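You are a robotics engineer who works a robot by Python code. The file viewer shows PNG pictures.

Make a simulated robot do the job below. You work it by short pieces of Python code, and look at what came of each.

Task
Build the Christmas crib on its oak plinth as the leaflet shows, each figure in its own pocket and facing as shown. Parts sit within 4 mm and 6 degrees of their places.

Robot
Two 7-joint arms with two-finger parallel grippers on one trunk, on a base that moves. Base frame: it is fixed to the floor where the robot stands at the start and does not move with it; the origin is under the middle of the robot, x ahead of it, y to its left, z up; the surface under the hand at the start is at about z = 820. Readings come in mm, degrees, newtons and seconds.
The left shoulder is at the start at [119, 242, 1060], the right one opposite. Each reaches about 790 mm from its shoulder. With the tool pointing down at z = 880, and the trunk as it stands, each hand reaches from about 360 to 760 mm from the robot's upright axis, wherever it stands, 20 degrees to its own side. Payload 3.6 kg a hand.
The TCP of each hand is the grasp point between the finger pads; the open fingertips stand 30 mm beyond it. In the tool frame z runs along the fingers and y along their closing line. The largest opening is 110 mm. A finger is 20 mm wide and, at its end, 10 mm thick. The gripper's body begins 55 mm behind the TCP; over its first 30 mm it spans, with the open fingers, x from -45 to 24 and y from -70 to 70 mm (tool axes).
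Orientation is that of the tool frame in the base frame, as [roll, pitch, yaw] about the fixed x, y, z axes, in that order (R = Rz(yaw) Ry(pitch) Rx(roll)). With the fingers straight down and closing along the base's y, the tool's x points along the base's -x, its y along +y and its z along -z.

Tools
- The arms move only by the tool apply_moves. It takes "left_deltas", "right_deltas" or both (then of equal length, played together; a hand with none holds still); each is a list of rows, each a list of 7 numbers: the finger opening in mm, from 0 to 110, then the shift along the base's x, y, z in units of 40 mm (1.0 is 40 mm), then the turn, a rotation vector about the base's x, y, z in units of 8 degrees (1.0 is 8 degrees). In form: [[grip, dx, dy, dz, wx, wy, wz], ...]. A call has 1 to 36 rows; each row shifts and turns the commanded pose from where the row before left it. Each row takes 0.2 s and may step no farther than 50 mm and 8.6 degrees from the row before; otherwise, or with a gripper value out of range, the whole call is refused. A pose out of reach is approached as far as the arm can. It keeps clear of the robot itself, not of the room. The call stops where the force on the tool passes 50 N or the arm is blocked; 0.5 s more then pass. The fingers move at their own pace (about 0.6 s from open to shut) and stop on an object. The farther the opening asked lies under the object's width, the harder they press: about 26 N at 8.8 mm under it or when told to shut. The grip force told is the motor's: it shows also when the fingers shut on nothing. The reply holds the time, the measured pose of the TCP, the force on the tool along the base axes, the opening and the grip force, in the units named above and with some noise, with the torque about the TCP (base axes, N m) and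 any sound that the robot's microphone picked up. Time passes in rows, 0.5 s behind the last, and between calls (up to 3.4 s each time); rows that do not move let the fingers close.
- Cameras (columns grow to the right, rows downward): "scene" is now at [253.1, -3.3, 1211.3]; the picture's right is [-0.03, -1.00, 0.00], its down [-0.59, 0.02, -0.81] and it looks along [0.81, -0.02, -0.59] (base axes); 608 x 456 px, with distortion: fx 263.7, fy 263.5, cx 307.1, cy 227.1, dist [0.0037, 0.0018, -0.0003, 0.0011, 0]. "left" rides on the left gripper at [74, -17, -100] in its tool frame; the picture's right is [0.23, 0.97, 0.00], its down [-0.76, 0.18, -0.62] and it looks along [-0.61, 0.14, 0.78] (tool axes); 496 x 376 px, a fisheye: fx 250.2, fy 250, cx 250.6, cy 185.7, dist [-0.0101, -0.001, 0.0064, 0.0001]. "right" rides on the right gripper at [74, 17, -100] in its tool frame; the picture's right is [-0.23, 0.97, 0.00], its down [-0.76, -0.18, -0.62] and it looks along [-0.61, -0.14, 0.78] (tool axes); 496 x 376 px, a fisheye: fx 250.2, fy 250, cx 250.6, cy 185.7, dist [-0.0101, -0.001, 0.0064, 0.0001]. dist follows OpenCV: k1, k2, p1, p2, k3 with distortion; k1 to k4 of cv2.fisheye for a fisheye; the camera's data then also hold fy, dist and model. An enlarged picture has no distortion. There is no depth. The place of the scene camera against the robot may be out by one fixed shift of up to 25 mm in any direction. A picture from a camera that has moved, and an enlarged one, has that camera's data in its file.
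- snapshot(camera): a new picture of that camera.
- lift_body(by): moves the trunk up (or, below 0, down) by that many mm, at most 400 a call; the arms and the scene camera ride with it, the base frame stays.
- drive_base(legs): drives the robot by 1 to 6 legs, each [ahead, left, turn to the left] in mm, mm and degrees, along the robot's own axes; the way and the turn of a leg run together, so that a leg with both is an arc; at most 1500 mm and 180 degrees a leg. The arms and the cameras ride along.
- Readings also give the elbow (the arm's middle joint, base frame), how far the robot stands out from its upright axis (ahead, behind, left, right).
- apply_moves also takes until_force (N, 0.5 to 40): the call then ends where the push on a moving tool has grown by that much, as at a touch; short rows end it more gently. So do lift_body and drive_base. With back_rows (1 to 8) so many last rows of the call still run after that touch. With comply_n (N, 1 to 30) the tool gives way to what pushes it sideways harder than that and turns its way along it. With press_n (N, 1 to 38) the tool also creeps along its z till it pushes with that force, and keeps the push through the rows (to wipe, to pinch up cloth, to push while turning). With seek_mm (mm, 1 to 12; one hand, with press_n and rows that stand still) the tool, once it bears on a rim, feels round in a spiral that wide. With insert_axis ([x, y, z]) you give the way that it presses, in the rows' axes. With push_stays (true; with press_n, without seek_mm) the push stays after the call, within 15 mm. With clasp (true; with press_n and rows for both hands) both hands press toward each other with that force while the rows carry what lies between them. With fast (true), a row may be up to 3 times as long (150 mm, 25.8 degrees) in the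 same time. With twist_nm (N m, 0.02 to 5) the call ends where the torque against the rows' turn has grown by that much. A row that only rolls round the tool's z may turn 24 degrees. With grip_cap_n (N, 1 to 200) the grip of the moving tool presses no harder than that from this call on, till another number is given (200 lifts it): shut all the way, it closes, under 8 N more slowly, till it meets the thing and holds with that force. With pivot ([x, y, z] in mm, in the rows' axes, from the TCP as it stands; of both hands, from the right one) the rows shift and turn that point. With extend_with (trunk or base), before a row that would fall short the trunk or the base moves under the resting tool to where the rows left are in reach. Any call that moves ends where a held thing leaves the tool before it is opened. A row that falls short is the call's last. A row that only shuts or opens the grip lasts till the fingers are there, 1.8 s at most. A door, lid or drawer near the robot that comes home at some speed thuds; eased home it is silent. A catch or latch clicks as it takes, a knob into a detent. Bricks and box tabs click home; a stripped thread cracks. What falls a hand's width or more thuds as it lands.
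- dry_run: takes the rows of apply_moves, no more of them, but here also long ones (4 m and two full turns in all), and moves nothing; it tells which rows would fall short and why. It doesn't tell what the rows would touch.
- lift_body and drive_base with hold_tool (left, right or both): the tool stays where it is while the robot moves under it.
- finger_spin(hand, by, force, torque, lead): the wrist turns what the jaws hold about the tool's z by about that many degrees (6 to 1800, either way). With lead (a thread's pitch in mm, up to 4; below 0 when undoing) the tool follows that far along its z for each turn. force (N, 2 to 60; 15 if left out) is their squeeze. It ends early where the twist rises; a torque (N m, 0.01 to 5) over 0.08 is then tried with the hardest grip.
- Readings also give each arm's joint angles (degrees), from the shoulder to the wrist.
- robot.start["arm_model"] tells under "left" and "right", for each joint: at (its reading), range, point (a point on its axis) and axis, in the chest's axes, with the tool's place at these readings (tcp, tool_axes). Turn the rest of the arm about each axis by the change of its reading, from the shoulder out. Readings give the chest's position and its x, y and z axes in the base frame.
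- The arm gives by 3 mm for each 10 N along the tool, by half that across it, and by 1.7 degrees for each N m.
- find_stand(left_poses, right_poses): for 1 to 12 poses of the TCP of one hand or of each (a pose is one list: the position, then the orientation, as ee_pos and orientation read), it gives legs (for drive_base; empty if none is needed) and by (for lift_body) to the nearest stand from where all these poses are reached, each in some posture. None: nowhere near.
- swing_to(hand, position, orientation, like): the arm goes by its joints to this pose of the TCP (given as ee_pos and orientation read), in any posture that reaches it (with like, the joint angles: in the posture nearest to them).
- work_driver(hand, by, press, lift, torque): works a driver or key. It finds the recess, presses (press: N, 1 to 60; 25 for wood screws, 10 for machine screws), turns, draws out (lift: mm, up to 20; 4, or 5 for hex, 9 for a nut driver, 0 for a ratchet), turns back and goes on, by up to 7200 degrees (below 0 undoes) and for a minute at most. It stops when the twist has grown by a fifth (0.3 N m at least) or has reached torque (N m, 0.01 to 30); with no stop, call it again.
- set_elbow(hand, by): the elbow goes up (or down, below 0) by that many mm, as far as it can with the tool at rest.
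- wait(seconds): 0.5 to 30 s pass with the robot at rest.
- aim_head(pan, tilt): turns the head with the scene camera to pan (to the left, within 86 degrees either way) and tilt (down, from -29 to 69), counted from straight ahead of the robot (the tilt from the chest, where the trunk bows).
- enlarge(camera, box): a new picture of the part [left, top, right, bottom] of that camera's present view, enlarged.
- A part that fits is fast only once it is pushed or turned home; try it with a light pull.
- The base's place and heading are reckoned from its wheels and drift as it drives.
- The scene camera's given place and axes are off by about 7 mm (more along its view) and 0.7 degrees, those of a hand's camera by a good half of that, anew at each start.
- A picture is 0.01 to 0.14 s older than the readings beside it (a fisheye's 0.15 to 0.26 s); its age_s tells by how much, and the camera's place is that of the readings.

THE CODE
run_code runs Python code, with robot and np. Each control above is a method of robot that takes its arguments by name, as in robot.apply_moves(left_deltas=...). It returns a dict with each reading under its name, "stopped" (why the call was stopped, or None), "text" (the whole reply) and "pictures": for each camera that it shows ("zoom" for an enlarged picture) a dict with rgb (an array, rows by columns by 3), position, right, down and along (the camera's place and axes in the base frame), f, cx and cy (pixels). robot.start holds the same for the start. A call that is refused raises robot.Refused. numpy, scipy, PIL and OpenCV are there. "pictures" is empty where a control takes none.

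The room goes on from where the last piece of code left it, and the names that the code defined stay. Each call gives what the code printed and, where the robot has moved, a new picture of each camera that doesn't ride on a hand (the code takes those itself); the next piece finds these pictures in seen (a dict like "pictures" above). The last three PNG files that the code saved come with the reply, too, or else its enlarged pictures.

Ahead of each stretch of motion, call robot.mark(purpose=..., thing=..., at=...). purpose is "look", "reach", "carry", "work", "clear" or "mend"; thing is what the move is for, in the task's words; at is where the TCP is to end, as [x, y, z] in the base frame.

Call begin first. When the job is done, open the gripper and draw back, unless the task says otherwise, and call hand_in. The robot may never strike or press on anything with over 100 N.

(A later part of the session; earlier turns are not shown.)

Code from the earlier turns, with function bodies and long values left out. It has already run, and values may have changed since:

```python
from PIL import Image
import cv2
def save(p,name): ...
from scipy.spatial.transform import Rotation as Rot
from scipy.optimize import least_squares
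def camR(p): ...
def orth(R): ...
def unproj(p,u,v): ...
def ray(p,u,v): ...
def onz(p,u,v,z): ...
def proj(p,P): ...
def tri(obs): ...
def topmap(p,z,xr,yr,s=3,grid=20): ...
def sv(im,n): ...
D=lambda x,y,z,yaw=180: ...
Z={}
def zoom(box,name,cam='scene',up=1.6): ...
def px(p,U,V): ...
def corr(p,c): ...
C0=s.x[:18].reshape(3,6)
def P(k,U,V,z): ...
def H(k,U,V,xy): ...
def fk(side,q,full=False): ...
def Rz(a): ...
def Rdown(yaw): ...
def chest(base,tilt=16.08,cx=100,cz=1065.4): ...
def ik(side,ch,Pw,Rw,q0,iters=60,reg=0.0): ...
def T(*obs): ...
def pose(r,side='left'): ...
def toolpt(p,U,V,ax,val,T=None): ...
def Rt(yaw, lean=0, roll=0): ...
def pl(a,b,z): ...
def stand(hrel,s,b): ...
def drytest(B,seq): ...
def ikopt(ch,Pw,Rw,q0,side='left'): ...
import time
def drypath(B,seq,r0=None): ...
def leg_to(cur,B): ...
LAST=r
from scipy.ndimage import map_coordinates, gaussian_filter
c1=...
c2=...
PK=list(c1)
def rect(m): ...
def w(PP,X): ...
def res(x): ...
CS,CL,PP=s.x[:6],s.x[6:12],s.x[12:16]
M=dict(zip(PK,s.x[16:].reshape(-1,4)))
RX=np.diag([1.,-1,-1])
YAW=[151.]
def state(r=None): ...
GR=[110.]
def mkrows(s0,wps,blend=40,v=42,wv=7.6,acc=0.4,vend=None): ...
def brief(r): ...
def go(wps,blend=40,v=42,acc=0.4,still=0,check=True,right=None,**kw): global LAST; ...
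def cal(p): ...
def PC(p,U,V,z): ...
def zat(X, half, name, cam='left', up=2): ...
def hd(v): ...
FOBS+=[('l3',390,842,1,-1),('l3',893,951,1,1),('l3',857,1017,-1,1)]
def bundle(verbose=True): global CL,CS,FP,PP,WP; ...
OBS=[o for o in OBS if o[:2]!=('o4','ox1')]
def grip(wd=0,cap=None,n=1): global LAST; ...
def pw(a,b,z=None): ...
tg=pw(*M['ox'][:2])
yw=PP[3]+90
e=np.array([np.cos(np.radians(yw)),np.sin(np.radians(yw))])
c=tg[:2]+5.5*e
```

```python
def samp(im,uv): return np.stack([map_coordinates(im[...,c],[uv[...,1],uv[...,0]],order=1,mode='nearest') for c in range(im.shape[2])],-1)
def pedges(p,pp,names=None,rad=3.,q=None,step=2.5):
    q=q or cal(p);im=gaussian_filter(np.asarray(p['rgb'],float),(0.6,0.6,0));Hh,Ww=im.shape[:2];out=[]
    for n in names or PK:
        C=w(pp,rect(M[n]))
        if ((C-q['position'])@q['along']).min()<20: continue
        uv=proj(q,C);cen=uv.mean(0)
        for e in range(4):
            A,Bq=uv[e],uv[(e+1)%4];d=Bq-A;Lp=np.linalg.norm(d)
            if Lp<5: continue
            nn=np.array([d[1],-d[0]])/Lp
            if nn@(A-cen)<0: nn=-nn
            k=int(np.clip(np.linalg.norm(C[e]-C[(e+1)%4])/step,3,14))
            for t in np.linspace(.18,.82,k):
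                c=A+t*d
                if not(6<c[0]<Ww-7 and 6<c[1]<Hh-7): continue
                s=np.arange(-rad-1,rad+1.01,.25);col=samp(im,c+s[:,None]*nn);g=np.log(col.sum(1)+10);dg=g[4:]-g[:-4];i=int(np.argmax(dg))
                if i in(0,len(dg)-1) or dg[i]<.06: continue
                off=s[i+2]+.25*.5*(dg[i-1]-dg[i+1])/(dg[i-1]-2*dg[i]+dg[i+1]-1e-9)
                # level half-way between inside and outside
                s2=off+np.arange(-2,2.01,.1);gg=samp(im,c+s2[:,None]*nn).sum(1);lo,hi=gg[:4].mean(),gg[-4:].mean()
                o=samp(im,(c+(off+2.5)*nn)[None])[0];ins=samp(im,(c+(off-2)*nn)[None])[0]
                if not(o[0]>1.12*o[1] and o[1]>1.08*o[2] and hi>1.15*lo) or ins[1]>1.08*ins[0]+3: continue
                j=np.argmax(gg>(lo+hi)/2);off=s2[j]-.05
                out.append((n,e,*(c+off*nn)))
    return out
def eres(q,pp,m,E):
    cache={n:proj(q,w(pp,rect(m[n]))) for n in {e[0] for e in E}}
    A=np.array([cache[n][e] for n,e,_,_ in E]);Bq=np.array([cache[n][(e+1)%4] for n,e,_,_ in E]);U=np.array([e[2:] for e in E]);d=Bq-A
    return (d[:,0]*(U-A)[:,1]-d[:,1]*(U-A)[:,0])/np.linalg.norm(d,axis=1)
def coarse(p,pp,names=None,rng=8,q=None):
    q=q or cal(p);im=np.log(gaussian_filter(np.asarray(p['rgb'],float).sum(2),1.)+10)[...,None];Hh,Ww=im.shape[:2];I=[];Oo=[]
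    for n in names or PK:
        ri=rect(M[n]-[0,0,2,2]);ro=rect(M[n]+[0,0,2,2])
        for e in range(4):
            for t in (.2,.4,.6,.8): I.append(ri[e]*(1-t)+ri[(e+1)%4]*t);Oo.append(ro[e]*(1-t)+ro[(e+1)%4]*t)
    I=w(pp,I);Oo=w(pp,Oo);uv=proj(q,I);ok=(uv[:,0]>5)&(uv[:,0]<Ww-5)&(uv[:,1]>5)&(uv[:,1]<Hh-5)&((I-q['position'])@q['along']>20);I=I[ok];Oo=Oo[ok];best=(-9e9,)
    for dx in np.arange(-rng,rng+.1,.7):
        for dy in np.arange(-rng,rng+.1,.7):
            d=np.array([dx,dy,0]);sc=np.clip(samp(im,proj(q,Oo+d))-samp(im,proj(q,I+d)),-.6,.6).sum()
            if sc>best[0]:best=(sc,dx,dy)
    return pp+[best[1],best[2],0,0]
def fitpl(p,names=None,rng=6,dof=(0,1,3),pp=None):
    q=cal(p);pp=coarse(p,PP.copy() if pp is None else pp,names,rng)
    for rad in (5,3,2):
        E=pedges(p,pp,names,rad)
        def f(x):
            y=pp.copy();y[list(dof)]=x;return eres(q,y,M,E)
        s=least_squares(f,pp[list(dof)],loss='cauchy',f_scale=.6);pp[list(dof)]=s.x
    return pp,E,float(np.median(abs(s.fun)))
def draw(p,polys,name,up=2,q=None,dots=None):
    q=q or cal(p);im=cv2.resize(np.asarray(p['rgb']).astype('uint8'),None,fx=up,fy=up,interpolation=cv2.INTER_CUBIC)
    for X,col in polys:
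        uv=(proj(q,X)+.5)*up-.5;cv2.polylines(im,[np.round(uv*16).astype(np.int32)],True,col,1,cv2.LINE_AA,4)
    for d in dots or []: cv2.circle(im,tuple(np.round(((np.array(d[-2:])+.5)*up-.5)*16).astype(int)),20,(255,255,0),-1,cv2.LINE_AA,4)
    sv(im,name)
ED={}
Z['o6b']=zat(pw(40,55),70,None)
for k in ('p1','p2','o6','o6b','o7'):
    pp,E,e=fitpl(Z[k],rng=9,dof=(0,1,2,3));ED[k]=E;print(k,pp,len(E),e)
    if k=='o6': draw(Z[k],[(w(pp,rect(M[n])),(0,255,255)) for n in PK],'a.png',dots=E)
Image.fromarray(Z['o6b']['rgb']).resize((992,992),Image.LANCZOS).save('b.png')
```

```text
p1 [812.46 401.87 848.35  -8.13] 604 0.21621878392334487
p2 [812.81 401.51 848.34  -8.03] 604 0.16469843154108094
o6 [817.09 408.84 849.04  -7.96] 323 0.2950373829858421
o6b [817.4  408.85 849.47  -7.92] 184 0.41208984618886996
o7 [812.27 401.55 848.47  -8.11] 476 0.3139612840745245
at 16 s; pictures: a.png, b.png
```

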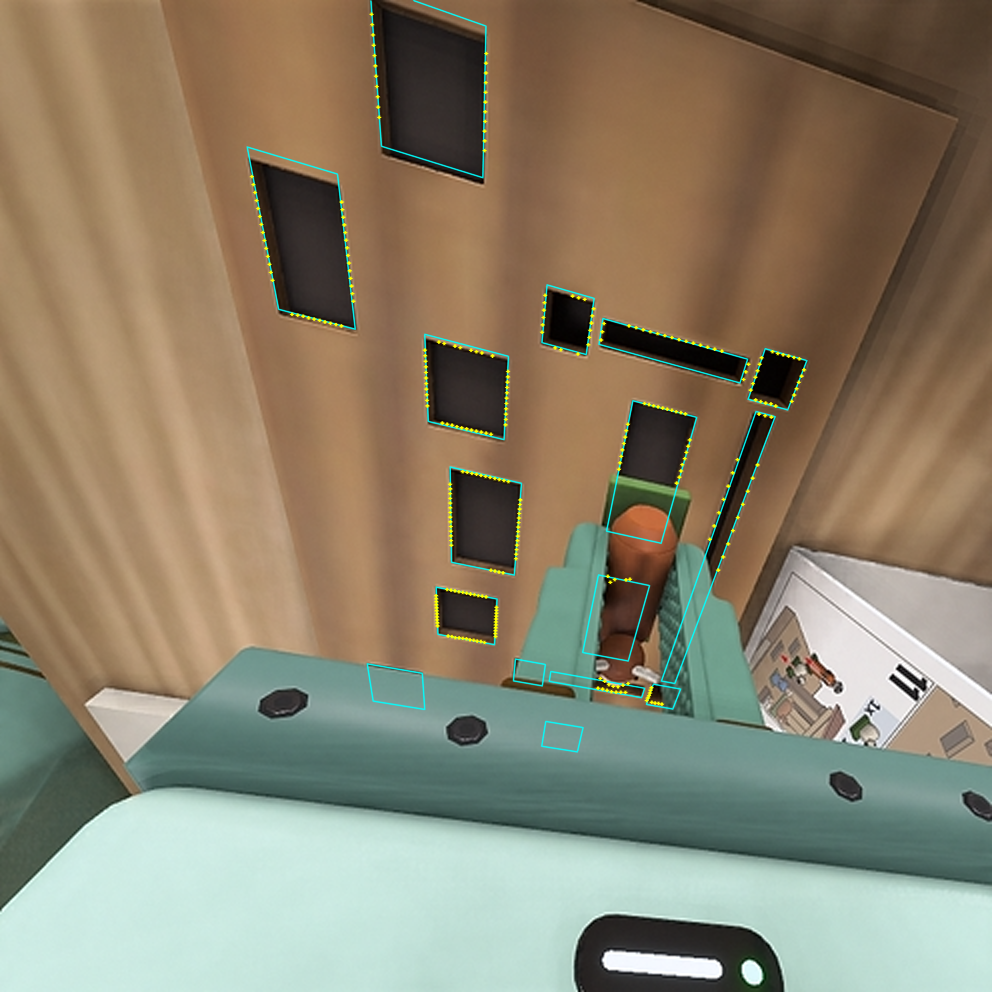

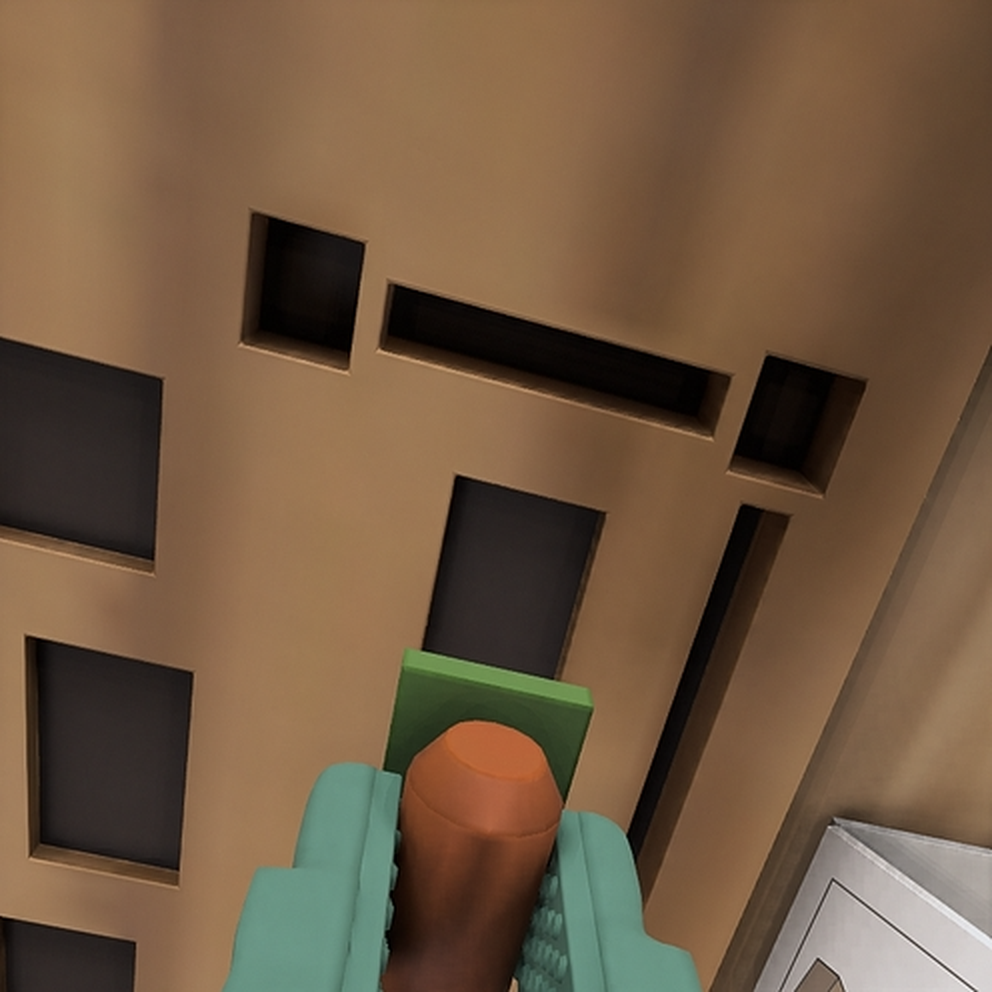

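```python
CO={'p1':c1,'p2':c2,
'o6':dict(shep=[None,(420,170),(532,203),(535,37)],sheep=[(273,174),(307,346),(392,365),(374,203)],mary=[(467,373),(472,467),(555,486),(558,395)],manger=[(495,516),(499,618),(567,632),(574,532)],jos=[(479,646),(481,696),(544,709),(546,658)]),
'o6b':dict(pFL=[(249,208),(239,345),(349,372),(368,240)],wL=[(387,279),(376,349),(714,439),(733,374)],pBL=[(765,351),(726,472),(824,497),(868,378)],ox=[(455,473),None,None,(607,512)],wB=[(742,502),None,None,(792,514)],mary=[None,None,(154,574),(164,377)],manger=[(24,634),(29,857),(179,886),(194,671)]),
'o7':dict(pFL=[(176,446),(234,464),(299,417),(241,400)],pBL=[(459,243),(512,257),(567,219),(514,205)],pBR=[(1043,391),(1107,408),(1149,362),(1088,347)],pFR=[(805,632),(876,653),(929,596),(862,576)],ox=[(405,375),(599,428),(683,357),(493,308)],donk=[(681,450),(870,502),(946,427),(763,378)],mary=[(88,600),(199,636),(321,539),(216,506)],manger=[(291,627),(469,684),(584,582),(411,530)],jos=[(500,733),(626,773),(736,663),(616,626)],wL=[(271,393),(299,401),(488,264),(462,256)],wR=[(891,569),(924,578),(1081,415),(1048,407)],wB=[(540,251),(1040,377),(1063,355),(566,231)])}
OBS+=[('o6b','hrt',402,668),('o7','hrt',336,131),('o6b','hrb',406,649),('o7','hrb',344,155)]
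Z['o5']['w']=Z['o6b']['w']=18.
FOBS+=[('o5',435,422,1,-1),('o5',617,462,1,1)]
GRP={'p2':'A','p3':'A','o2':'A','o3':'B','o6':'C','o6b':'C'}
def bundle(sp=.5,sr=.1,show=True):
    global CS,CL,PP,WP,FP,M
    names=sorted({o[1] for o in OBS});X0=[tri([(cal(Z[k]),*px(Z[k],u,v)) for k,n2,u,v in OBS if n2==n])[0] if sum(o[1]==n for o in OBS)>1 else [PC(k,u,v,840.5) for k,n2,u,v in OBS if n2==n][0] for n in names]
    G=sorted(set(GRP.values()));keys={o[0] for o in OBS+FOBS}|set(CO);lab=[]
    def res(x):
        cs,cl,pp,fp=x[:6],x[6:12],x[12:16],x[16:19];m=dict(zip(PK,x[19:83].reshape(-1,4)));g=dict(zip(G,x[83:83+6*len(G)].reshape(-1,6)));X=dict(zip(names,x[83+6*len(G):].reshape(-1,3)));r=[];lab.clear()
        Q={k:corr(Z[k],cs if Z[k]['cam']=='scene' else cl) for k in keys};Qg={k:corr(Q[k],g[GRP[k]]) if k in GRP else Q[k] for k in keys}
        for k,cc in CO.items():
            for n in cc:
                uv=proj(Qg[k],w(pp,rect(m[n])))
                for i,u in enumerate(cc[n]):
                    if u: r+=list((uv[i]-px(Z[k],*u))*1.3);lab.extend([k]*2)
        for k,n,u,v in OBS: r+=list(proj(Qg[k],X[n])-px(Z[k],u,v));lab.extend([k+n]*2)
        for k,u,v,sx,sy in FOBS:
            T,R=Z[k]['tool'];r+=list((proj(Q[k],T+R@[sx*fp[0],sy*(Z[k]['w']/2+fp[1]),fp[2]])-px(Z[k],u,v))*.5);lab.extend([k+'f']*2)
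        r+=list((cs-C0[0])/[8,8,8,.6,.6,.6])+list(cl/[3,3,3,.4,.4,.4])+list((fp-[10,0,30])/[1,1,1.])
        for v in g.values(): r+=list(v/[sp,sp,sp,sr,sr,sr])
        r+=[3*(X[n][2]-X['ox2'][2]) for n in ('ox1','ox3','ox4')]
        r+=list(30*np.array([m['pFL'][0],m['pFR'][0],m['pFL'][1]+m['pFR'][1],m['pBL'][1]-m['pFL'][1],m['pBR'][1]-m['pFR'][1],m['pBL'][0]-m['pBR'][0],m['wL'][1]-m['pFL'][1],m['wR'][1]-m['pFR'][1],m['wB'][1],m['wB'][0]-m['pBL'][0],m['wL'][0]-m['pBL'][0]/2,m['wR'][0]-m['wL'][0]]))
        return np.array(r)
    s=least_squares(res,np.r_[CS,CL,PP,FP,np.ravel([M[n] for n in PK]),np.zeros(6*len(G)),np.ravel(X0)],loss='soft_l1',x_scale='jac',max_nfev=30)
    x=s.x;CS,CL,PP,FP=x[:6],x[6:12],x[12:16],x[16:19];M=dict(zip(PK,x[19:83].reshape(-1,4)));WP=dict(zip(names,x[83+6*len(G):].reshape(-1,3)))
    print('CS',CS,'CL',CL,'PP',PP,'FP',FP,'rms',np.sqrt(np.mean(s.fun**2)));print(dict(zip(G,x[83:83+6*len(G)].reshape(-1,6))))
    la=np.array(lab);f=s.fun[:len(la)];print({str(k):round(float(np.sqrt(np.mean(f[la==k]**2))),1) for k in dict.fromkeys(lab)})
    if show:
        for n in names: print(n,WP[n],end='; ')
        print()
        for n in PK: print(n,M[n],end='; ')
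t0=time.time();bundle();print(time.time()-t0)
```

```text
CS [ 2.12 -9.12 -6.88 -1.04 -0.09 -0.27] CL [ 1.57  6.86  0.03 -0.16 -0.22  0.  ] PP [814.09 402.77 847.66  -7.9 ] FP [ 9.45  0.76 29.67] rms 0.7206895298544416
{'A': array([ 0.05,  0.07, -0.22, -0.03,  0.01, -0.03]), 'B': array([-0.12,  0.21, -0.12, -0.02, -0.02,  0.01]), 'C': array([-2.  ,  1.96,  2.22, -0.41, -0.33,  0.02])}
{'p1': 0.6, 'p2': 0.8, 'o6': 0.5, 'o6b': 0.6, 'o7': 0.5, 'o1ox1': 0.1, 'o1ox2': 0.5, 'o1ox3': 0.2, 'o1ox2b': 0.0, 'o1ox3b': 0.3, 'o4ox2': 0.2, 'o4ox3': 0.3, 'o4ox2b': 0.1, 'o4ox3b': 0.1, 'o3ox1': 0.2, 'o3ox4': 0.0, 'o3ox2': 0.4, 'o3ox3': 1.4, 'o3ox2b': 0.1, 'o3ox3b': 0.2, 'o2ox2': 1.1, 'o2ox3': 0.4, 'o2ox2b': 0.2, 'o1hornR': 0.2, 'o3hornR': 0.2, 'o1hornL': 0.5, 'o3hornL': 0.8, 'o1rump': 0.1, 'o3rump': 0.2, 'o6bhrt': 0.1, 'o7hrt': 0.1, 'o6bhrb': 0.1, 'o7hrb': 0.1, 'o3f': 0.3, 'o4f': 0.5, 'l3f': 0.6, 'o5f': 1.7}
hornL [ 763.48 -142.35  877.69]; hornR [ 768.92 -163.5   877.52]; hrb [846.45 456.93 911.26]; hrt [846.34 456.86 917.56]; ox1 [ 776.47 -138.04  842.97]; ox2 [ 724.79 -151.11  843.02]; ox2b [ 724.44 -151.07  837.12]; ox3 [ 730.14 -174.03  843.03]; ox3b [ 730.36 -174.15  836.71]; ox4 [ 782.33 -161.25  843.02]; rump [ 730.69 -161.8   854.38]; 
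sheep [-86.    84.35  25.47  39.54]; shep [-44.55 128.61  29.7   29.9 ]; mary [-34.55  53.55  29.67  29.69]; manger [-26.66   0.19  29.85  45.58]; jos [-34.51 -53.12  29.75  29.81]; red [ -73.82 -113.18   29.71   29.66]; tree [  24.9  -133.22   23.27   23.8 ]; ox [40.41 37.56 25.79 55.37]; donk [ 40.34 -37.63  25.62  49.6 ]; pFL [-0.01 84.01 16.79 17.06]; pFR [  0.01 -84.01  16.67  16.83]; pBL [78.73 84.01 16.87 17.04]; pBR [ 78.73 -84.01  16.63  16.71]; wL [39.36 84.01 54.37  8.91]; wR [ 39.36 -84.01  54.18   8.24]; wB [ 78.74  -0.01   8.51 143.72]; 17.803378105163574
at 16 s; pictures: none, as the robot has not moved
```

```python
_pedges=pedges
def pedges(p,pp,names=None,rad=3.,q=None,step=2.5):
    q=q or cal(p);E=_pedges(p,pp,names,rad,q,step);c=Rz(pp[3]).T@(q['position']-pp[:3]);out=[]
    for e in E:
        a,b,da,db=M[e[0]];o=[(a-da/2)-c[0],(b-db/2)-c[1],c[0]-(a+da/2),c[1]-(b+db/2)][e[1]]
        if o>-0.03*c[2] or p['cam']=='scene': out.append(e)
    return out
def toolz(p,U,V,z):
    q=cal(p);T,R=p['tool'];o,d=ray(q,*px(q,U,V));o=R.T@(o-T);d=R.T@d;return o+d*(z-o[2])/d[2]
for k in ('o6','o6b'):
    pp,E,e=fitpl(Z[k],rng=5,dof=(0,1,2,3),pp=np.array([817,407,848.5,-7.9]));print(k,pp,len(E),e)
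draw(Z['o6b'],[(w(pp,rect(M[n])),(0,255,255)) for n in PK],'a.png',dots=E)
a,b=toolz(Z['o6b'],402,668,33.9),toolz(Z['o6b'],594,707,33.9);print(a,b,np.linalg.norm(a-b))
a,b=toolz(Z['o6b'],406,649,40),toolz(Z['o6b'],589,686,40);print(a,b,np.linalg.norm(a-b))
a,b,c=toolz(Z['o5'],437,303,33.9),toolz(Z['o5'],651,345,33.9),toolz(Z['o5'],540,723,33.9);print(a,b,c,np.linalg.norm(a-b),np.linalg.norm(c-b))
```

```text
o6 [816.69 407.16 847.01  -7.74] 197 0.10291296444277706
o6b [816.83 407.08 847.14  -7.77] 127 0.17200962299555814
[ 20.56 -13.12  33.9 ] [21.18 10.71 33.9 ] 23.83365530819641
[ 20.81 -12.99  40.  ] [21.49 10.46 40.  ] 23.45236330460098
[ 19.95 -12.72  33.9 ] [20.77 10.86 33.9 ] [-32.41  11.43  33.9 ] 23.591877485655363 53.17499577391895
at 16 s; pictures: a.png
```

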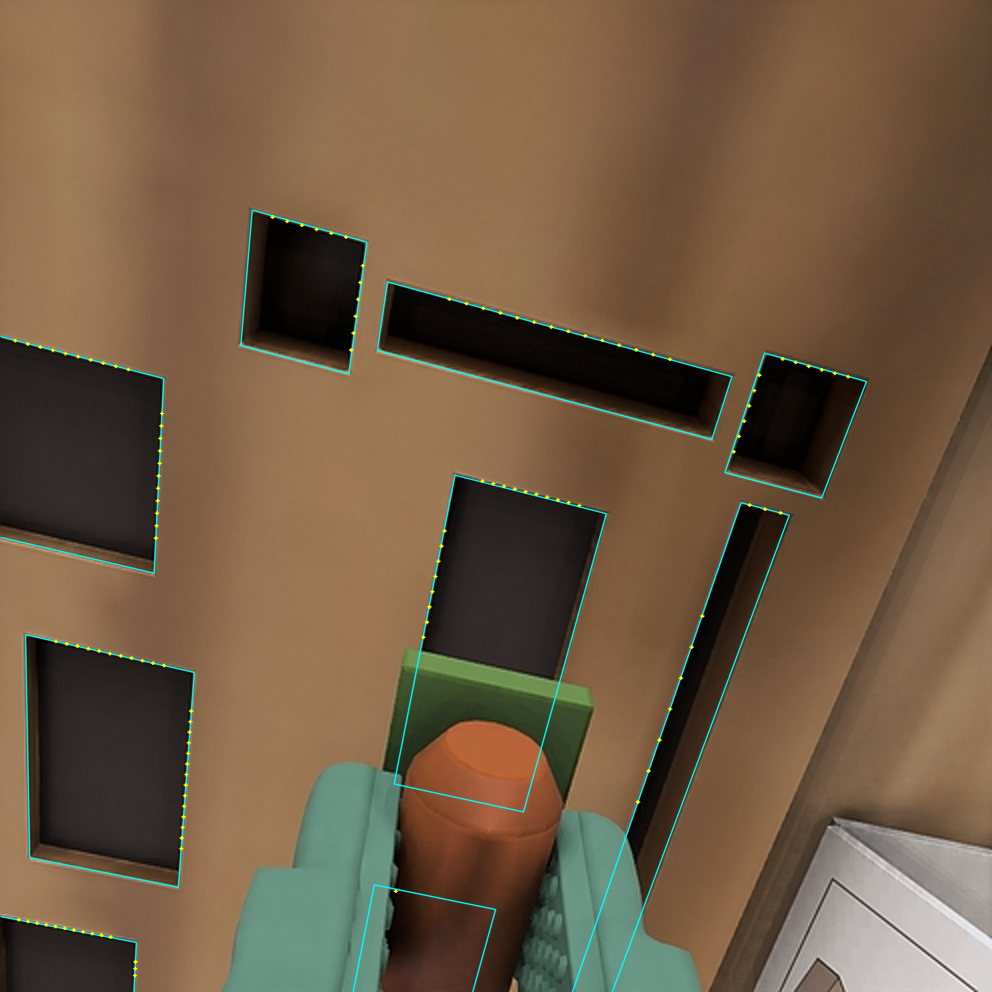

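```python
PL=pp.copy()
def tgt(pp,ab,held,ori,dz,g=0):
    X=w(pp,[ab[0],ab[1],dz]);return [*(X-Rt(*ori)@held),*ori,g]
def heldrect(p,held,dims,th=0,dz=0,Rh=np.eye(3)):
    T,R=p['tool'];C=rect([0,0,*dims])+[0,0,-dz];return (C@Rz(th).T@Rh.T+held)@R.T+T
held=np.array([-5.5,-.8,40])
t=tgt(PL,M['ox'],held,(PL[3]+89,0,0),3);print(np.array(t))
go([t],v=25)
p=Z['o8']=zat(w(PL,[40,50,0]),60,None)
pp,E,e=fitpl(p,rng=2,dof=(0,1,2,3),pp=PL);print(pp,len(E),e)
draw(p,[(w(pp,rect(M[n])),(0,255,255)) for n in PK]+[(heldrect(p,held,(53.2,23.6),-1),(255,0,255))],'a.png',dots=E)
print('err',np.array(tgt(pp,M['ox'],held,state()[3:6],3))[:3]-state()[:3])
Z['o9']=zat(w(PP,[40,37,10]),60,'b.png','scene')
```

```text
[863.57 444.15 890.14  81.23   0.     0.     0.  ]
t 17.0 st [863.6 443.7 890.3  81.1   0.1   0.2] F [-1.7, -0.1, -0.4] tq [0.02, -0.01, -0.02] grip 18.0 15.5 q [ 115   95  -94   84  128 -117  -42] stop: None
  > left joints allow a turn about the tool's z of: [130.0, -210.0]
[817.53 408.66 841.3   -8.35] 92 0.1312556526921705
err [ 1.15  1.62 -6.01]
at 17 s; pictures: scene, a.png, b.png
```

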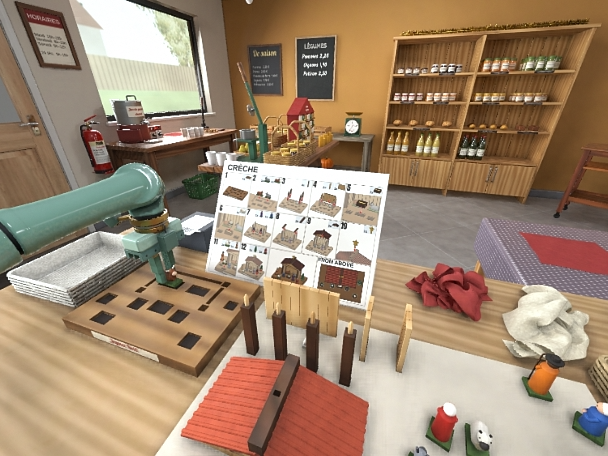

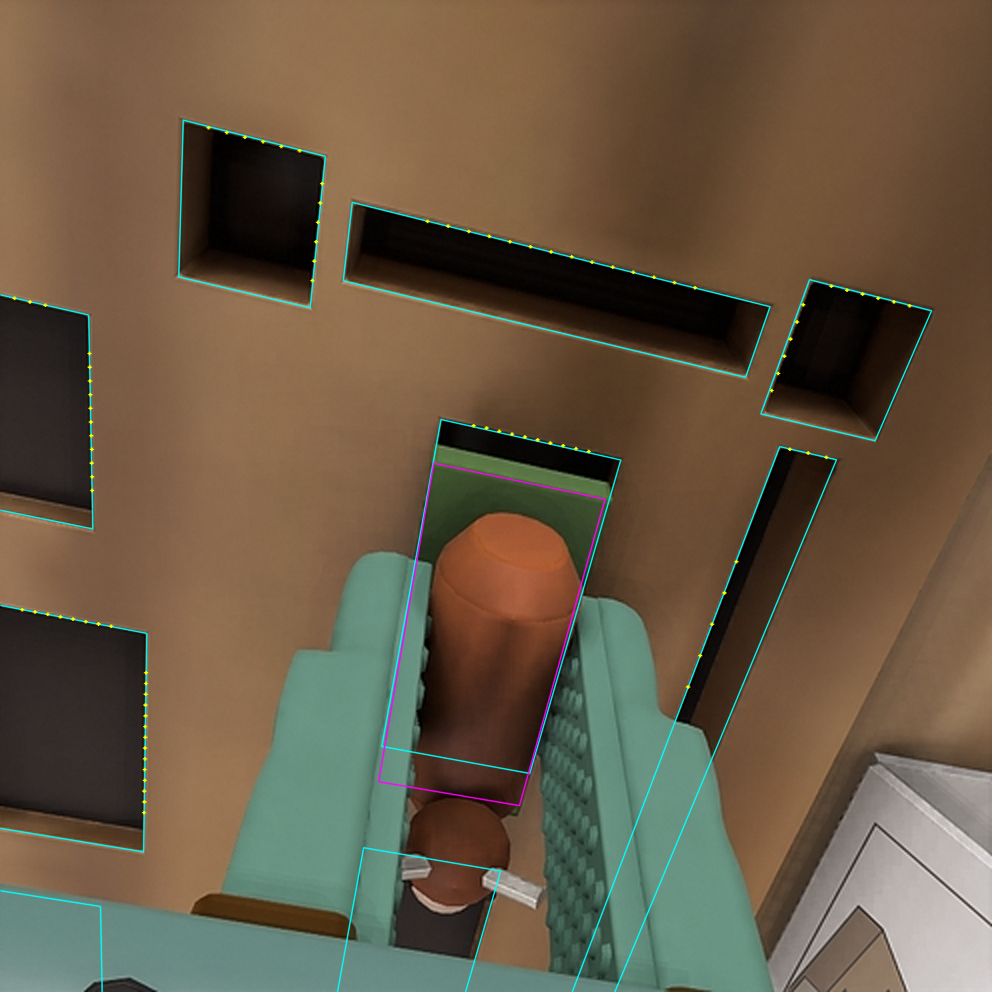

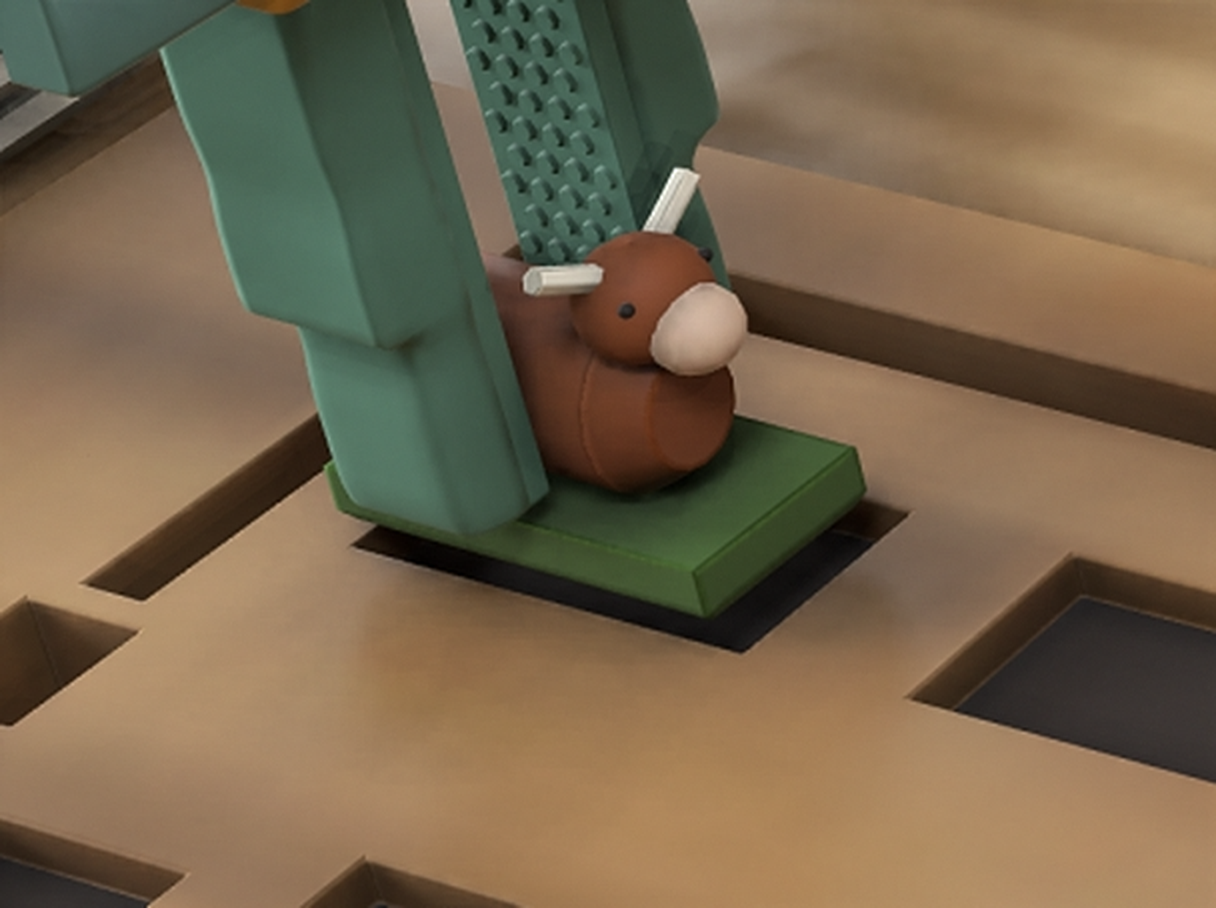

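```python
T0,R0_=pose(robot.start)
MT=np.array([74,-17,-100.])
for k in ('o3','o5','o6','o6b','o8'):
    p=Z[k];T,R=p['tool'];print(k,R.T@(p['position']-T),Rot.from_matrix(R.T@orth(camR(p))).as_rotvec(degrees=True),p['f'],p['age_s'])
r=robot.snapshot(camera='left');print(r['text'][:600]);print(r['pictures']['left']['position'])
p=Z['o10']=zat(w(PL,[40,50,0]),60,None);print(p['position'],Z['o8']['position'])
pp,E,e=fitpl(p,rng=2,dof=(0,1,2,3),pp=PL);print(pp,len(E),e)
draw(p,[(w(pp,rect(M[n])),(0,255,255)) for n in PK]+[(heldrect(p,held,(53.2,23.6),-1),(255,0,255))],'a.png',dots=E)
```

```text
o3 [ 75.1  -17.   -99.27] [-32.54 -25.73  73.68] 652.7 0.198
o5 [ 73.77 -17.75 -98.36] [-32.59 -25.83  73.65] 639.6 0.179
o6 [ 74.28 -17.84 -98.67] [-32.5  -25.81  73.75] 241.8 0.193
o6b [ 74.28 -17.84 -98.67] [-32.5  -25.81  73.75] 569.9 0.193
o8 [ 76.34 -18.5  -98.07] [-32.65 -25.63  73.85] 534.5 0.209
taken
[857.5 522.1 988.3]
[857.5 522.1 988.3] [857.5 522.1 988.3]
[817.53 408.66 841.3   -8.35] 92 0.13849946345279956
at 17 s; pictures: a.png
```

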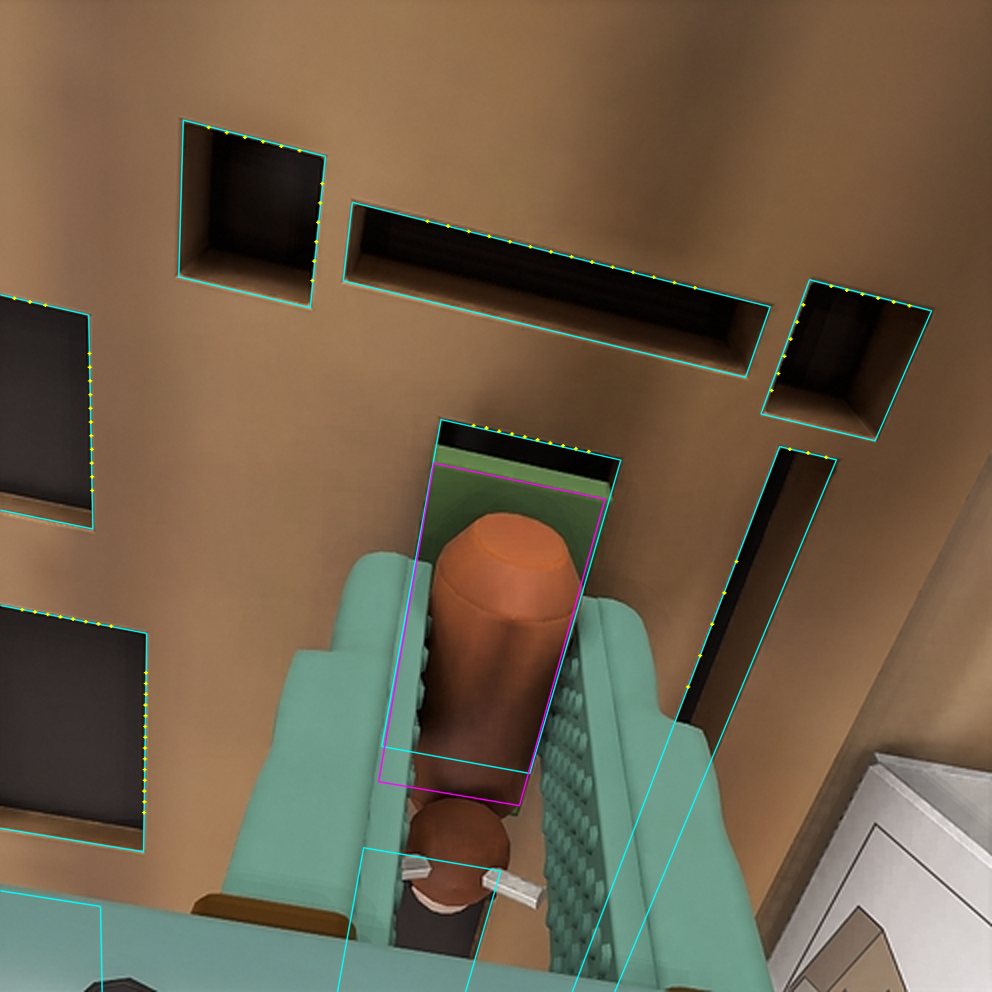

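```python
r=robot.wait(seconds=0.5);LAST=r;brief(r)
p=Z['o10']=zat(w(PL,[40,50,0]),60,None);print(p['position'],Z['o8']['position'])
T,R=p['tool'];print(R.T@(p['position']-T),Rot.from_matrix(R.T@orth(camR(p))).as_rotvec(degrees=True))
pp,E,e=fitpl(p,rng=3,dof=(0,1,2,3),pp=PL);print(pp,len(E),e)
draw(p,[(w(pp,rect(M[n])),(0,255,255)) for n in PK]+[(heldrect(p,held,(53.2,23.6),-1),(255,0,255))],'a.png',dots=E)
Z['o11']=zat(w(PP,[40,37,10]),60,'b.png','scene')
```

```text
t 17.5 st [864.  443.6 889.8  81.1   0.1   0.2] F [0.6, -0.1, -0.7] tq [-0.01, 0.0, 0.01] grip 18.0 15.6 q [ 115   95  -94   84  128 -117  -42] stop: None
[856.6 521.3 988.8] [857.5 522.1 988.3]
[ 75.45 -19.68 -99.06] [-32.62 -25.73  73.79]
[817.16 407.21 845.3   -7.84] 90 0.18281374134878123
at 18 s; pictures: scene, a.png, b.png
```

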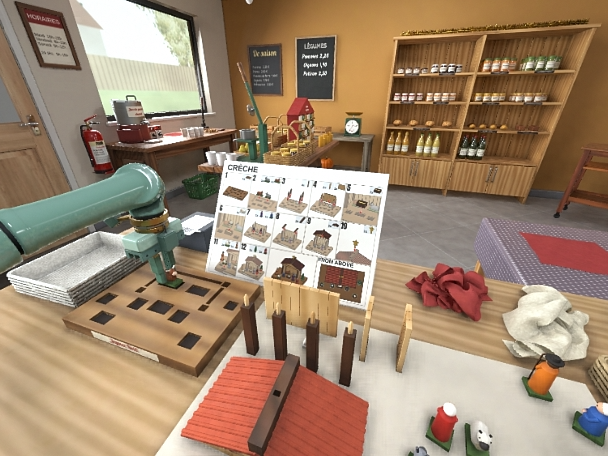

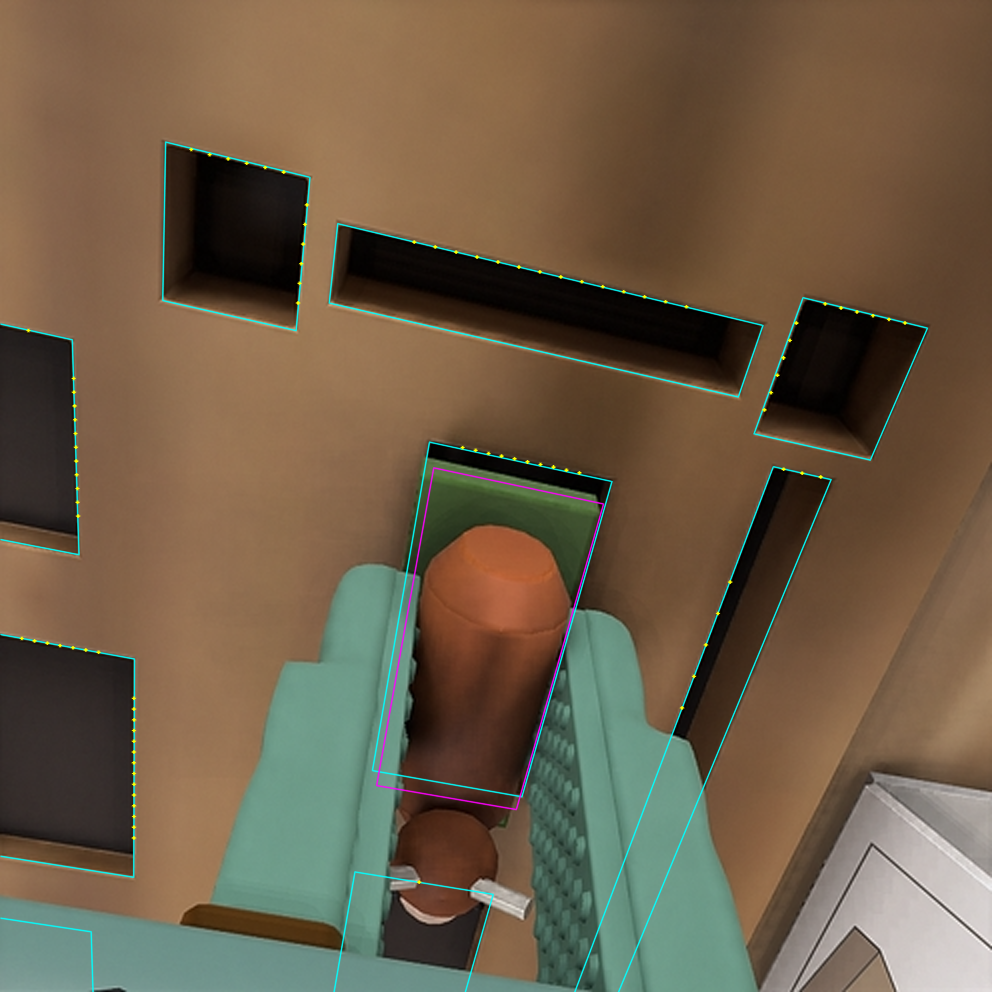

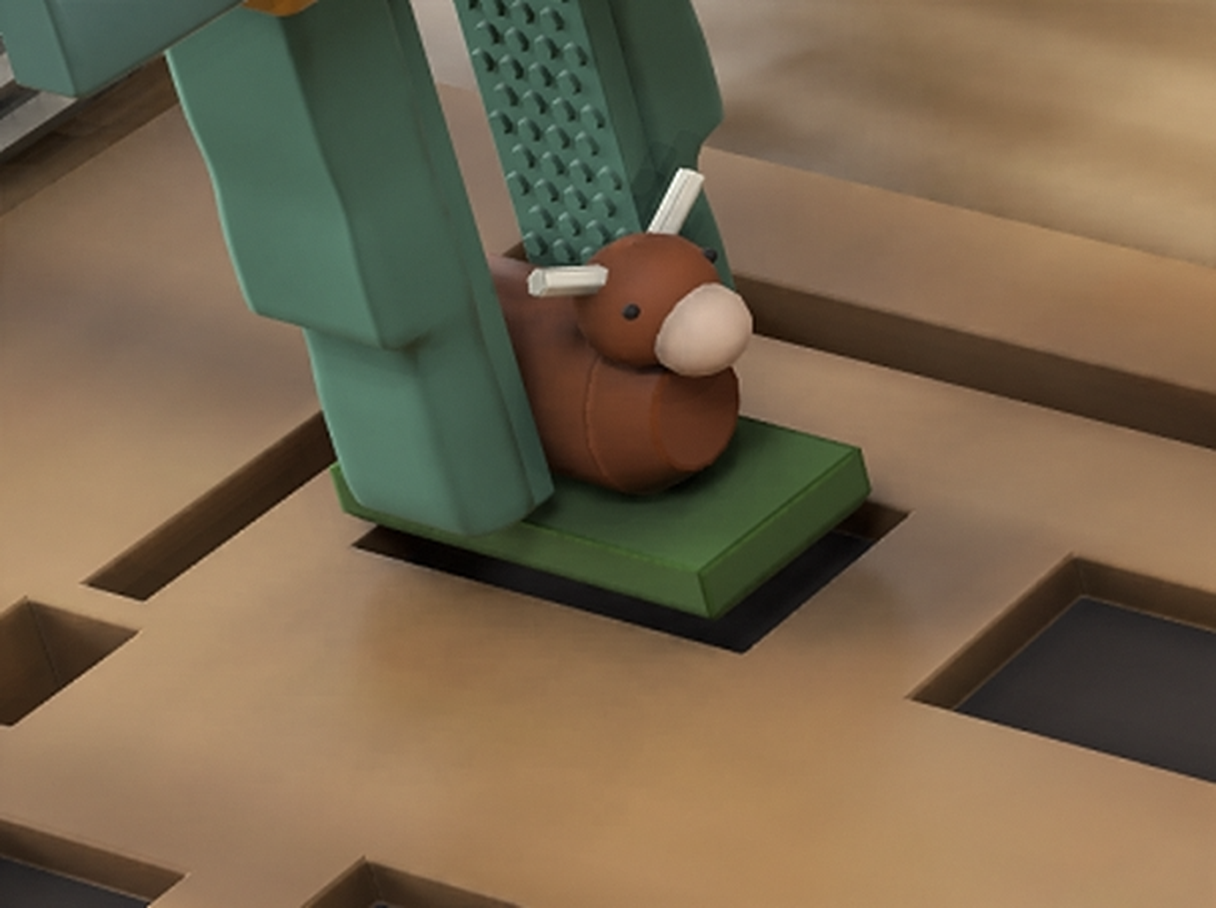

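```python
MR=Rot.from_rotvec([-32.57,-25.77,73.74],degrees=True).as_matrix()
def camtool(p):
    R=orth(camR(p))@MR.T;return np.array(p['position'])-R@MT,R
def tstate(p):
    T,R=p['tool'];e=Rot.from_matrix(R@RX).as_euler('ZYX',degrees=True);e[0]+=360*np.round((YAW[0]-e[0])/360);return np.r_[T,e]
def zat(X,half,name,cam='left',up=2):
    sn=robot.snapshot(camera=cam)['pictures'][cam];sn['cam']=cam;q=cal(sn);X=np.array(X,float);c=proj(q,X);d=np.linalg.norm(X-q['position']);h=max(half/d*sn['f'],30)
    Hh,Ww=sn['rgb'].shape[:2];hy=h*.75 if cam=='scene' else h
    p=zoom([max(0,c[0]-h),max(0,c[1]-hy),min(Ww,c[0]+h),min(Hh,c[1]+hy)],name,cam,up)
    p['tool']=camtool(p if cam=='left' else robot.snapshot(camera='left')['pictures']['left']);p['t']=LAST['t'];p['w']=LAST['left_grip_width'];return p
for k in Z:
    if Z[k]['cam']=='left': Z[k]['tool']=camtool(Z[k])
Z['o4']['tool']=Z['o3']['tool'];Z['o7']['tool']=Z['o6']['tool'];Z['o11']['tool']=Z['o10']['tool'];Z['o10']['w']=Z['o11']['w']=18.
for k,u,v,sx,sy in FOBS+[('o10',419,577,1,-1),('o10',572,608,1,1),('o6b',402,777,1,-1),('o6b',562,812,1,1)]:
    print(k,sx,sy,toolz(Z[k],u,v,30) if Z[k]['cam']=='left' else '', Z[k]['w']/2)
p=Z['o10']
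a,b=toolz(p,427,458,40),toolz(p,596,494,40);print(a,b,np.linalg.norm(a-b),tstate(p),tstate(Z['o5']))
print(toolz(p,423,475,33.9),toolz(p,600,513,33.9),toolz(p,506,826,33.9))
q=cal(Z['o11']);print('scene: plinth',fitpl(Z['o11'],rng=3,dof=(0,1,3))[0]);T,R=p['tool']
for U in [(710,617),(872,491),(344,513)]:
    X=PC('o11',*U,PP[2]+4.5);print(Rz(PP[3]).T@(X-PP[:3])-[*M['ox'][:2],0])
```

```text
o3 1 -1 [  8.11 -24.31  30.  ] 23.4
o3 1 1 [ 7.76 24.35 30.  ] 23.4
o3 -1 1 [-11.32  24.58  30.  ] 23.4
o4 1 -1  23.4
o4 -1 -1  23.4
o4 1 1  23.4
l3 1 -1 [  7.69 -55.97  30.  ] 55.05
l3 1 1 [ 7.67 56.64 30.  ] 55.05
l3 -1 1 [-11.49  56.25  30.  ] 55.05
o5 1 -1 [ 8.07 -9.7  30.  ] 9.0
o5 1 1 [ 8.01 11.38 30.  ] 9.0
o10 1 -1 [ 7.78 -9.79 30.  ] 9.0
o10 1 1 [ 8.09 11.43 30.  ] 9.0
o6b 1 -1 [ 7.72 -9.59 30.  ] 9.0
o6b 1 1 [ 7.67 11.23 30.  ] 9.0
[ 20.15 -11.57  40.  ] [20.59 11.91 40.  ] 23.48683124040276 [861.66 445.43 888.88  81.08   0.09   0.13] [ 748.49 -156.63  875.33  194.07    0.07   -0.16]
[ 19.96 -11.77  33.9 ] [20.31 12.06 33.9 ] [-33.33  12.25  33.9 ]
scene: plinth [813.97 402.56 847.66  -7.83]
[-13.23 -24.89   4.5 ]
[ 10.3  -25.95   4.5 ]
[-12.73  27.6    4.5 ]
at 18 s; pictures: none, as the robot has not moved
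```

```python
held=np.array([-6.2,.45,40]);PL=pp.copy()
def perr(p,pp,ab,held,dyaw=0):
    s=tstate(p);ori=s[3:6]+[dyaw,0,0];d=np.array(tgt(pp,ab,held,ori,0))[:3]-s[:3];print('move',d,'in plinth axes',Rz(pp[3]).T@d,'tool yaw',s[3].round(2),'plinth yaw',pp[3].round(2));return d
d=perr(p,pp,M['ox'],held)
```

```text
move [ 1.27 -0.27 -3.59] in plinth axes [ 1.29 -0.1  -3.59] tool yaw 81.08 plinth yaw -7.84
at 18 s; pictures: none, as the robot has not moved
```

```python
def rel(rows,**kw):
    global LAST
    r=robot.apply_moves(left_deltas=[[float(x[0]),*map(float,np.array(x[1:4])/40),*map(float,np.array(x[4:7] if len(x)>4 else [0,0,0])/8)] for x in rows],**kw);LAST=r;GR[0]=rows[-1][0];brief(r);return r
def setdown(dab,dyaw,dz,step=2.,F=4,first=1.):
    d=Rz(PL[3])@[dab[0],dab[1],0];n=int(np.ceil((dz-first)/step))
    return rel([[0,d[0],d[1],-first,0,0,dyaw],[0,0,0,0]]+[[0,0,0,-(dz-first)/n]]*n,until_force=F)
setdown((1.45,-.5),.5,13)
Z['o12']=zat(w(PP,[40,37,10]),60,'b.png','scene')
```

```text
t 19.6 st [863.9 444.  882.   81.5   0.1   0.1] F [-0.2, 0.6, -0.2] tq [0.02, 0.02, -0.01] grip 18.0 15.6 q [ 114   95  -94   84  127 -114  -42] stop: stopped in row 8 (left hand): the force on the tool changed by as much as was asked; the commanded pose now lies on the row's line, as far along as the tool got
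  > left joints allow a turn about the tool's z of: [130.0, -210.0] | stopped in row 8 (left hand): the force on the tool changed by as much as was asked; the commanded pose now lies on the row's line, as far along as the tool got
at 20 s; pictures: scene, b.png
```

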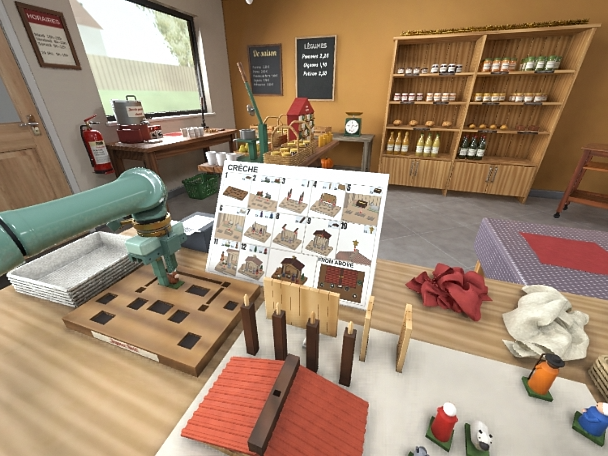

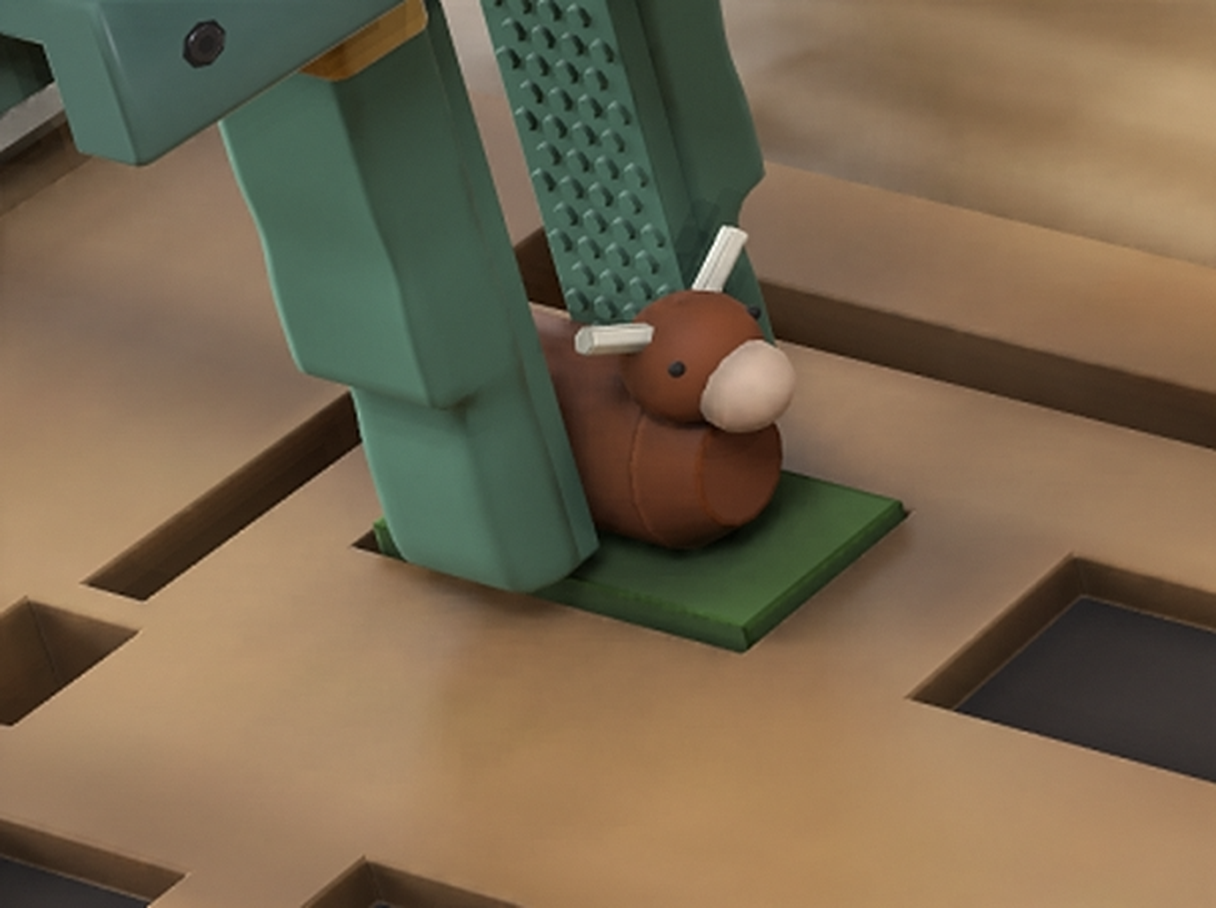

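```python
q=[PC('o2',*x,842) for x in [(679,270),(783,298),(797,528)]];c=(q[0]+q[2])/2;h=hd(q[2]-q[1]);print(c,h)
def uv2(h): return np.array([np.cos(np.radians(h)),np.sin(np.radians(h))])
g=c[:2]-5*uv2(h)
robot.mark(purpose='clear',thing='ox',at=[864,444,990])
grip(36)
s=state()
robot.mark(purpose='reach',thing='donkey',at=[*map(float,g),875])
go([[s[0],s[1],1005,s[3]+3,0,0,38],[g[0]+20,g[1]+40,1005,h+176,0,0,42],[*g,912,h+180,0,0,42]],blend=[55,55],still=2)
Z['d1']=zat([*c[:2],850],55,'a.png')
Z['d2']=zat(w(PP,[40,37,10]),60,'b.png','scene')
```

```text
[607.2  -60.74 842.  ] -28.987909406333657
t 20.2 st [863.6 442.6 881.6  81.5   0.1   0.1] F [0.3, -1.2, 0.6] tq [-0.01, 0.0, 0.01] grip 35.8 0.0 q [ 114   95  -94   84  127 -114  -42] stop: None
  > left joints allow a turn about the tool's z of: [130.0, -210.0]
t 24.8 st [601.5 -60.2 912.4 151.    0.   -0.3] F [-0.6, -0.3, -0.1] tq [0.01, -0.01, 0.0] grip 42.1 0.1 q [ 116   27  -91  122  134 -107  128] stop: None
  > left joints allow a turn about the tool's z of: [340.0, -100.0]
at 25 s; pictures: scene, a.png, b.png
```

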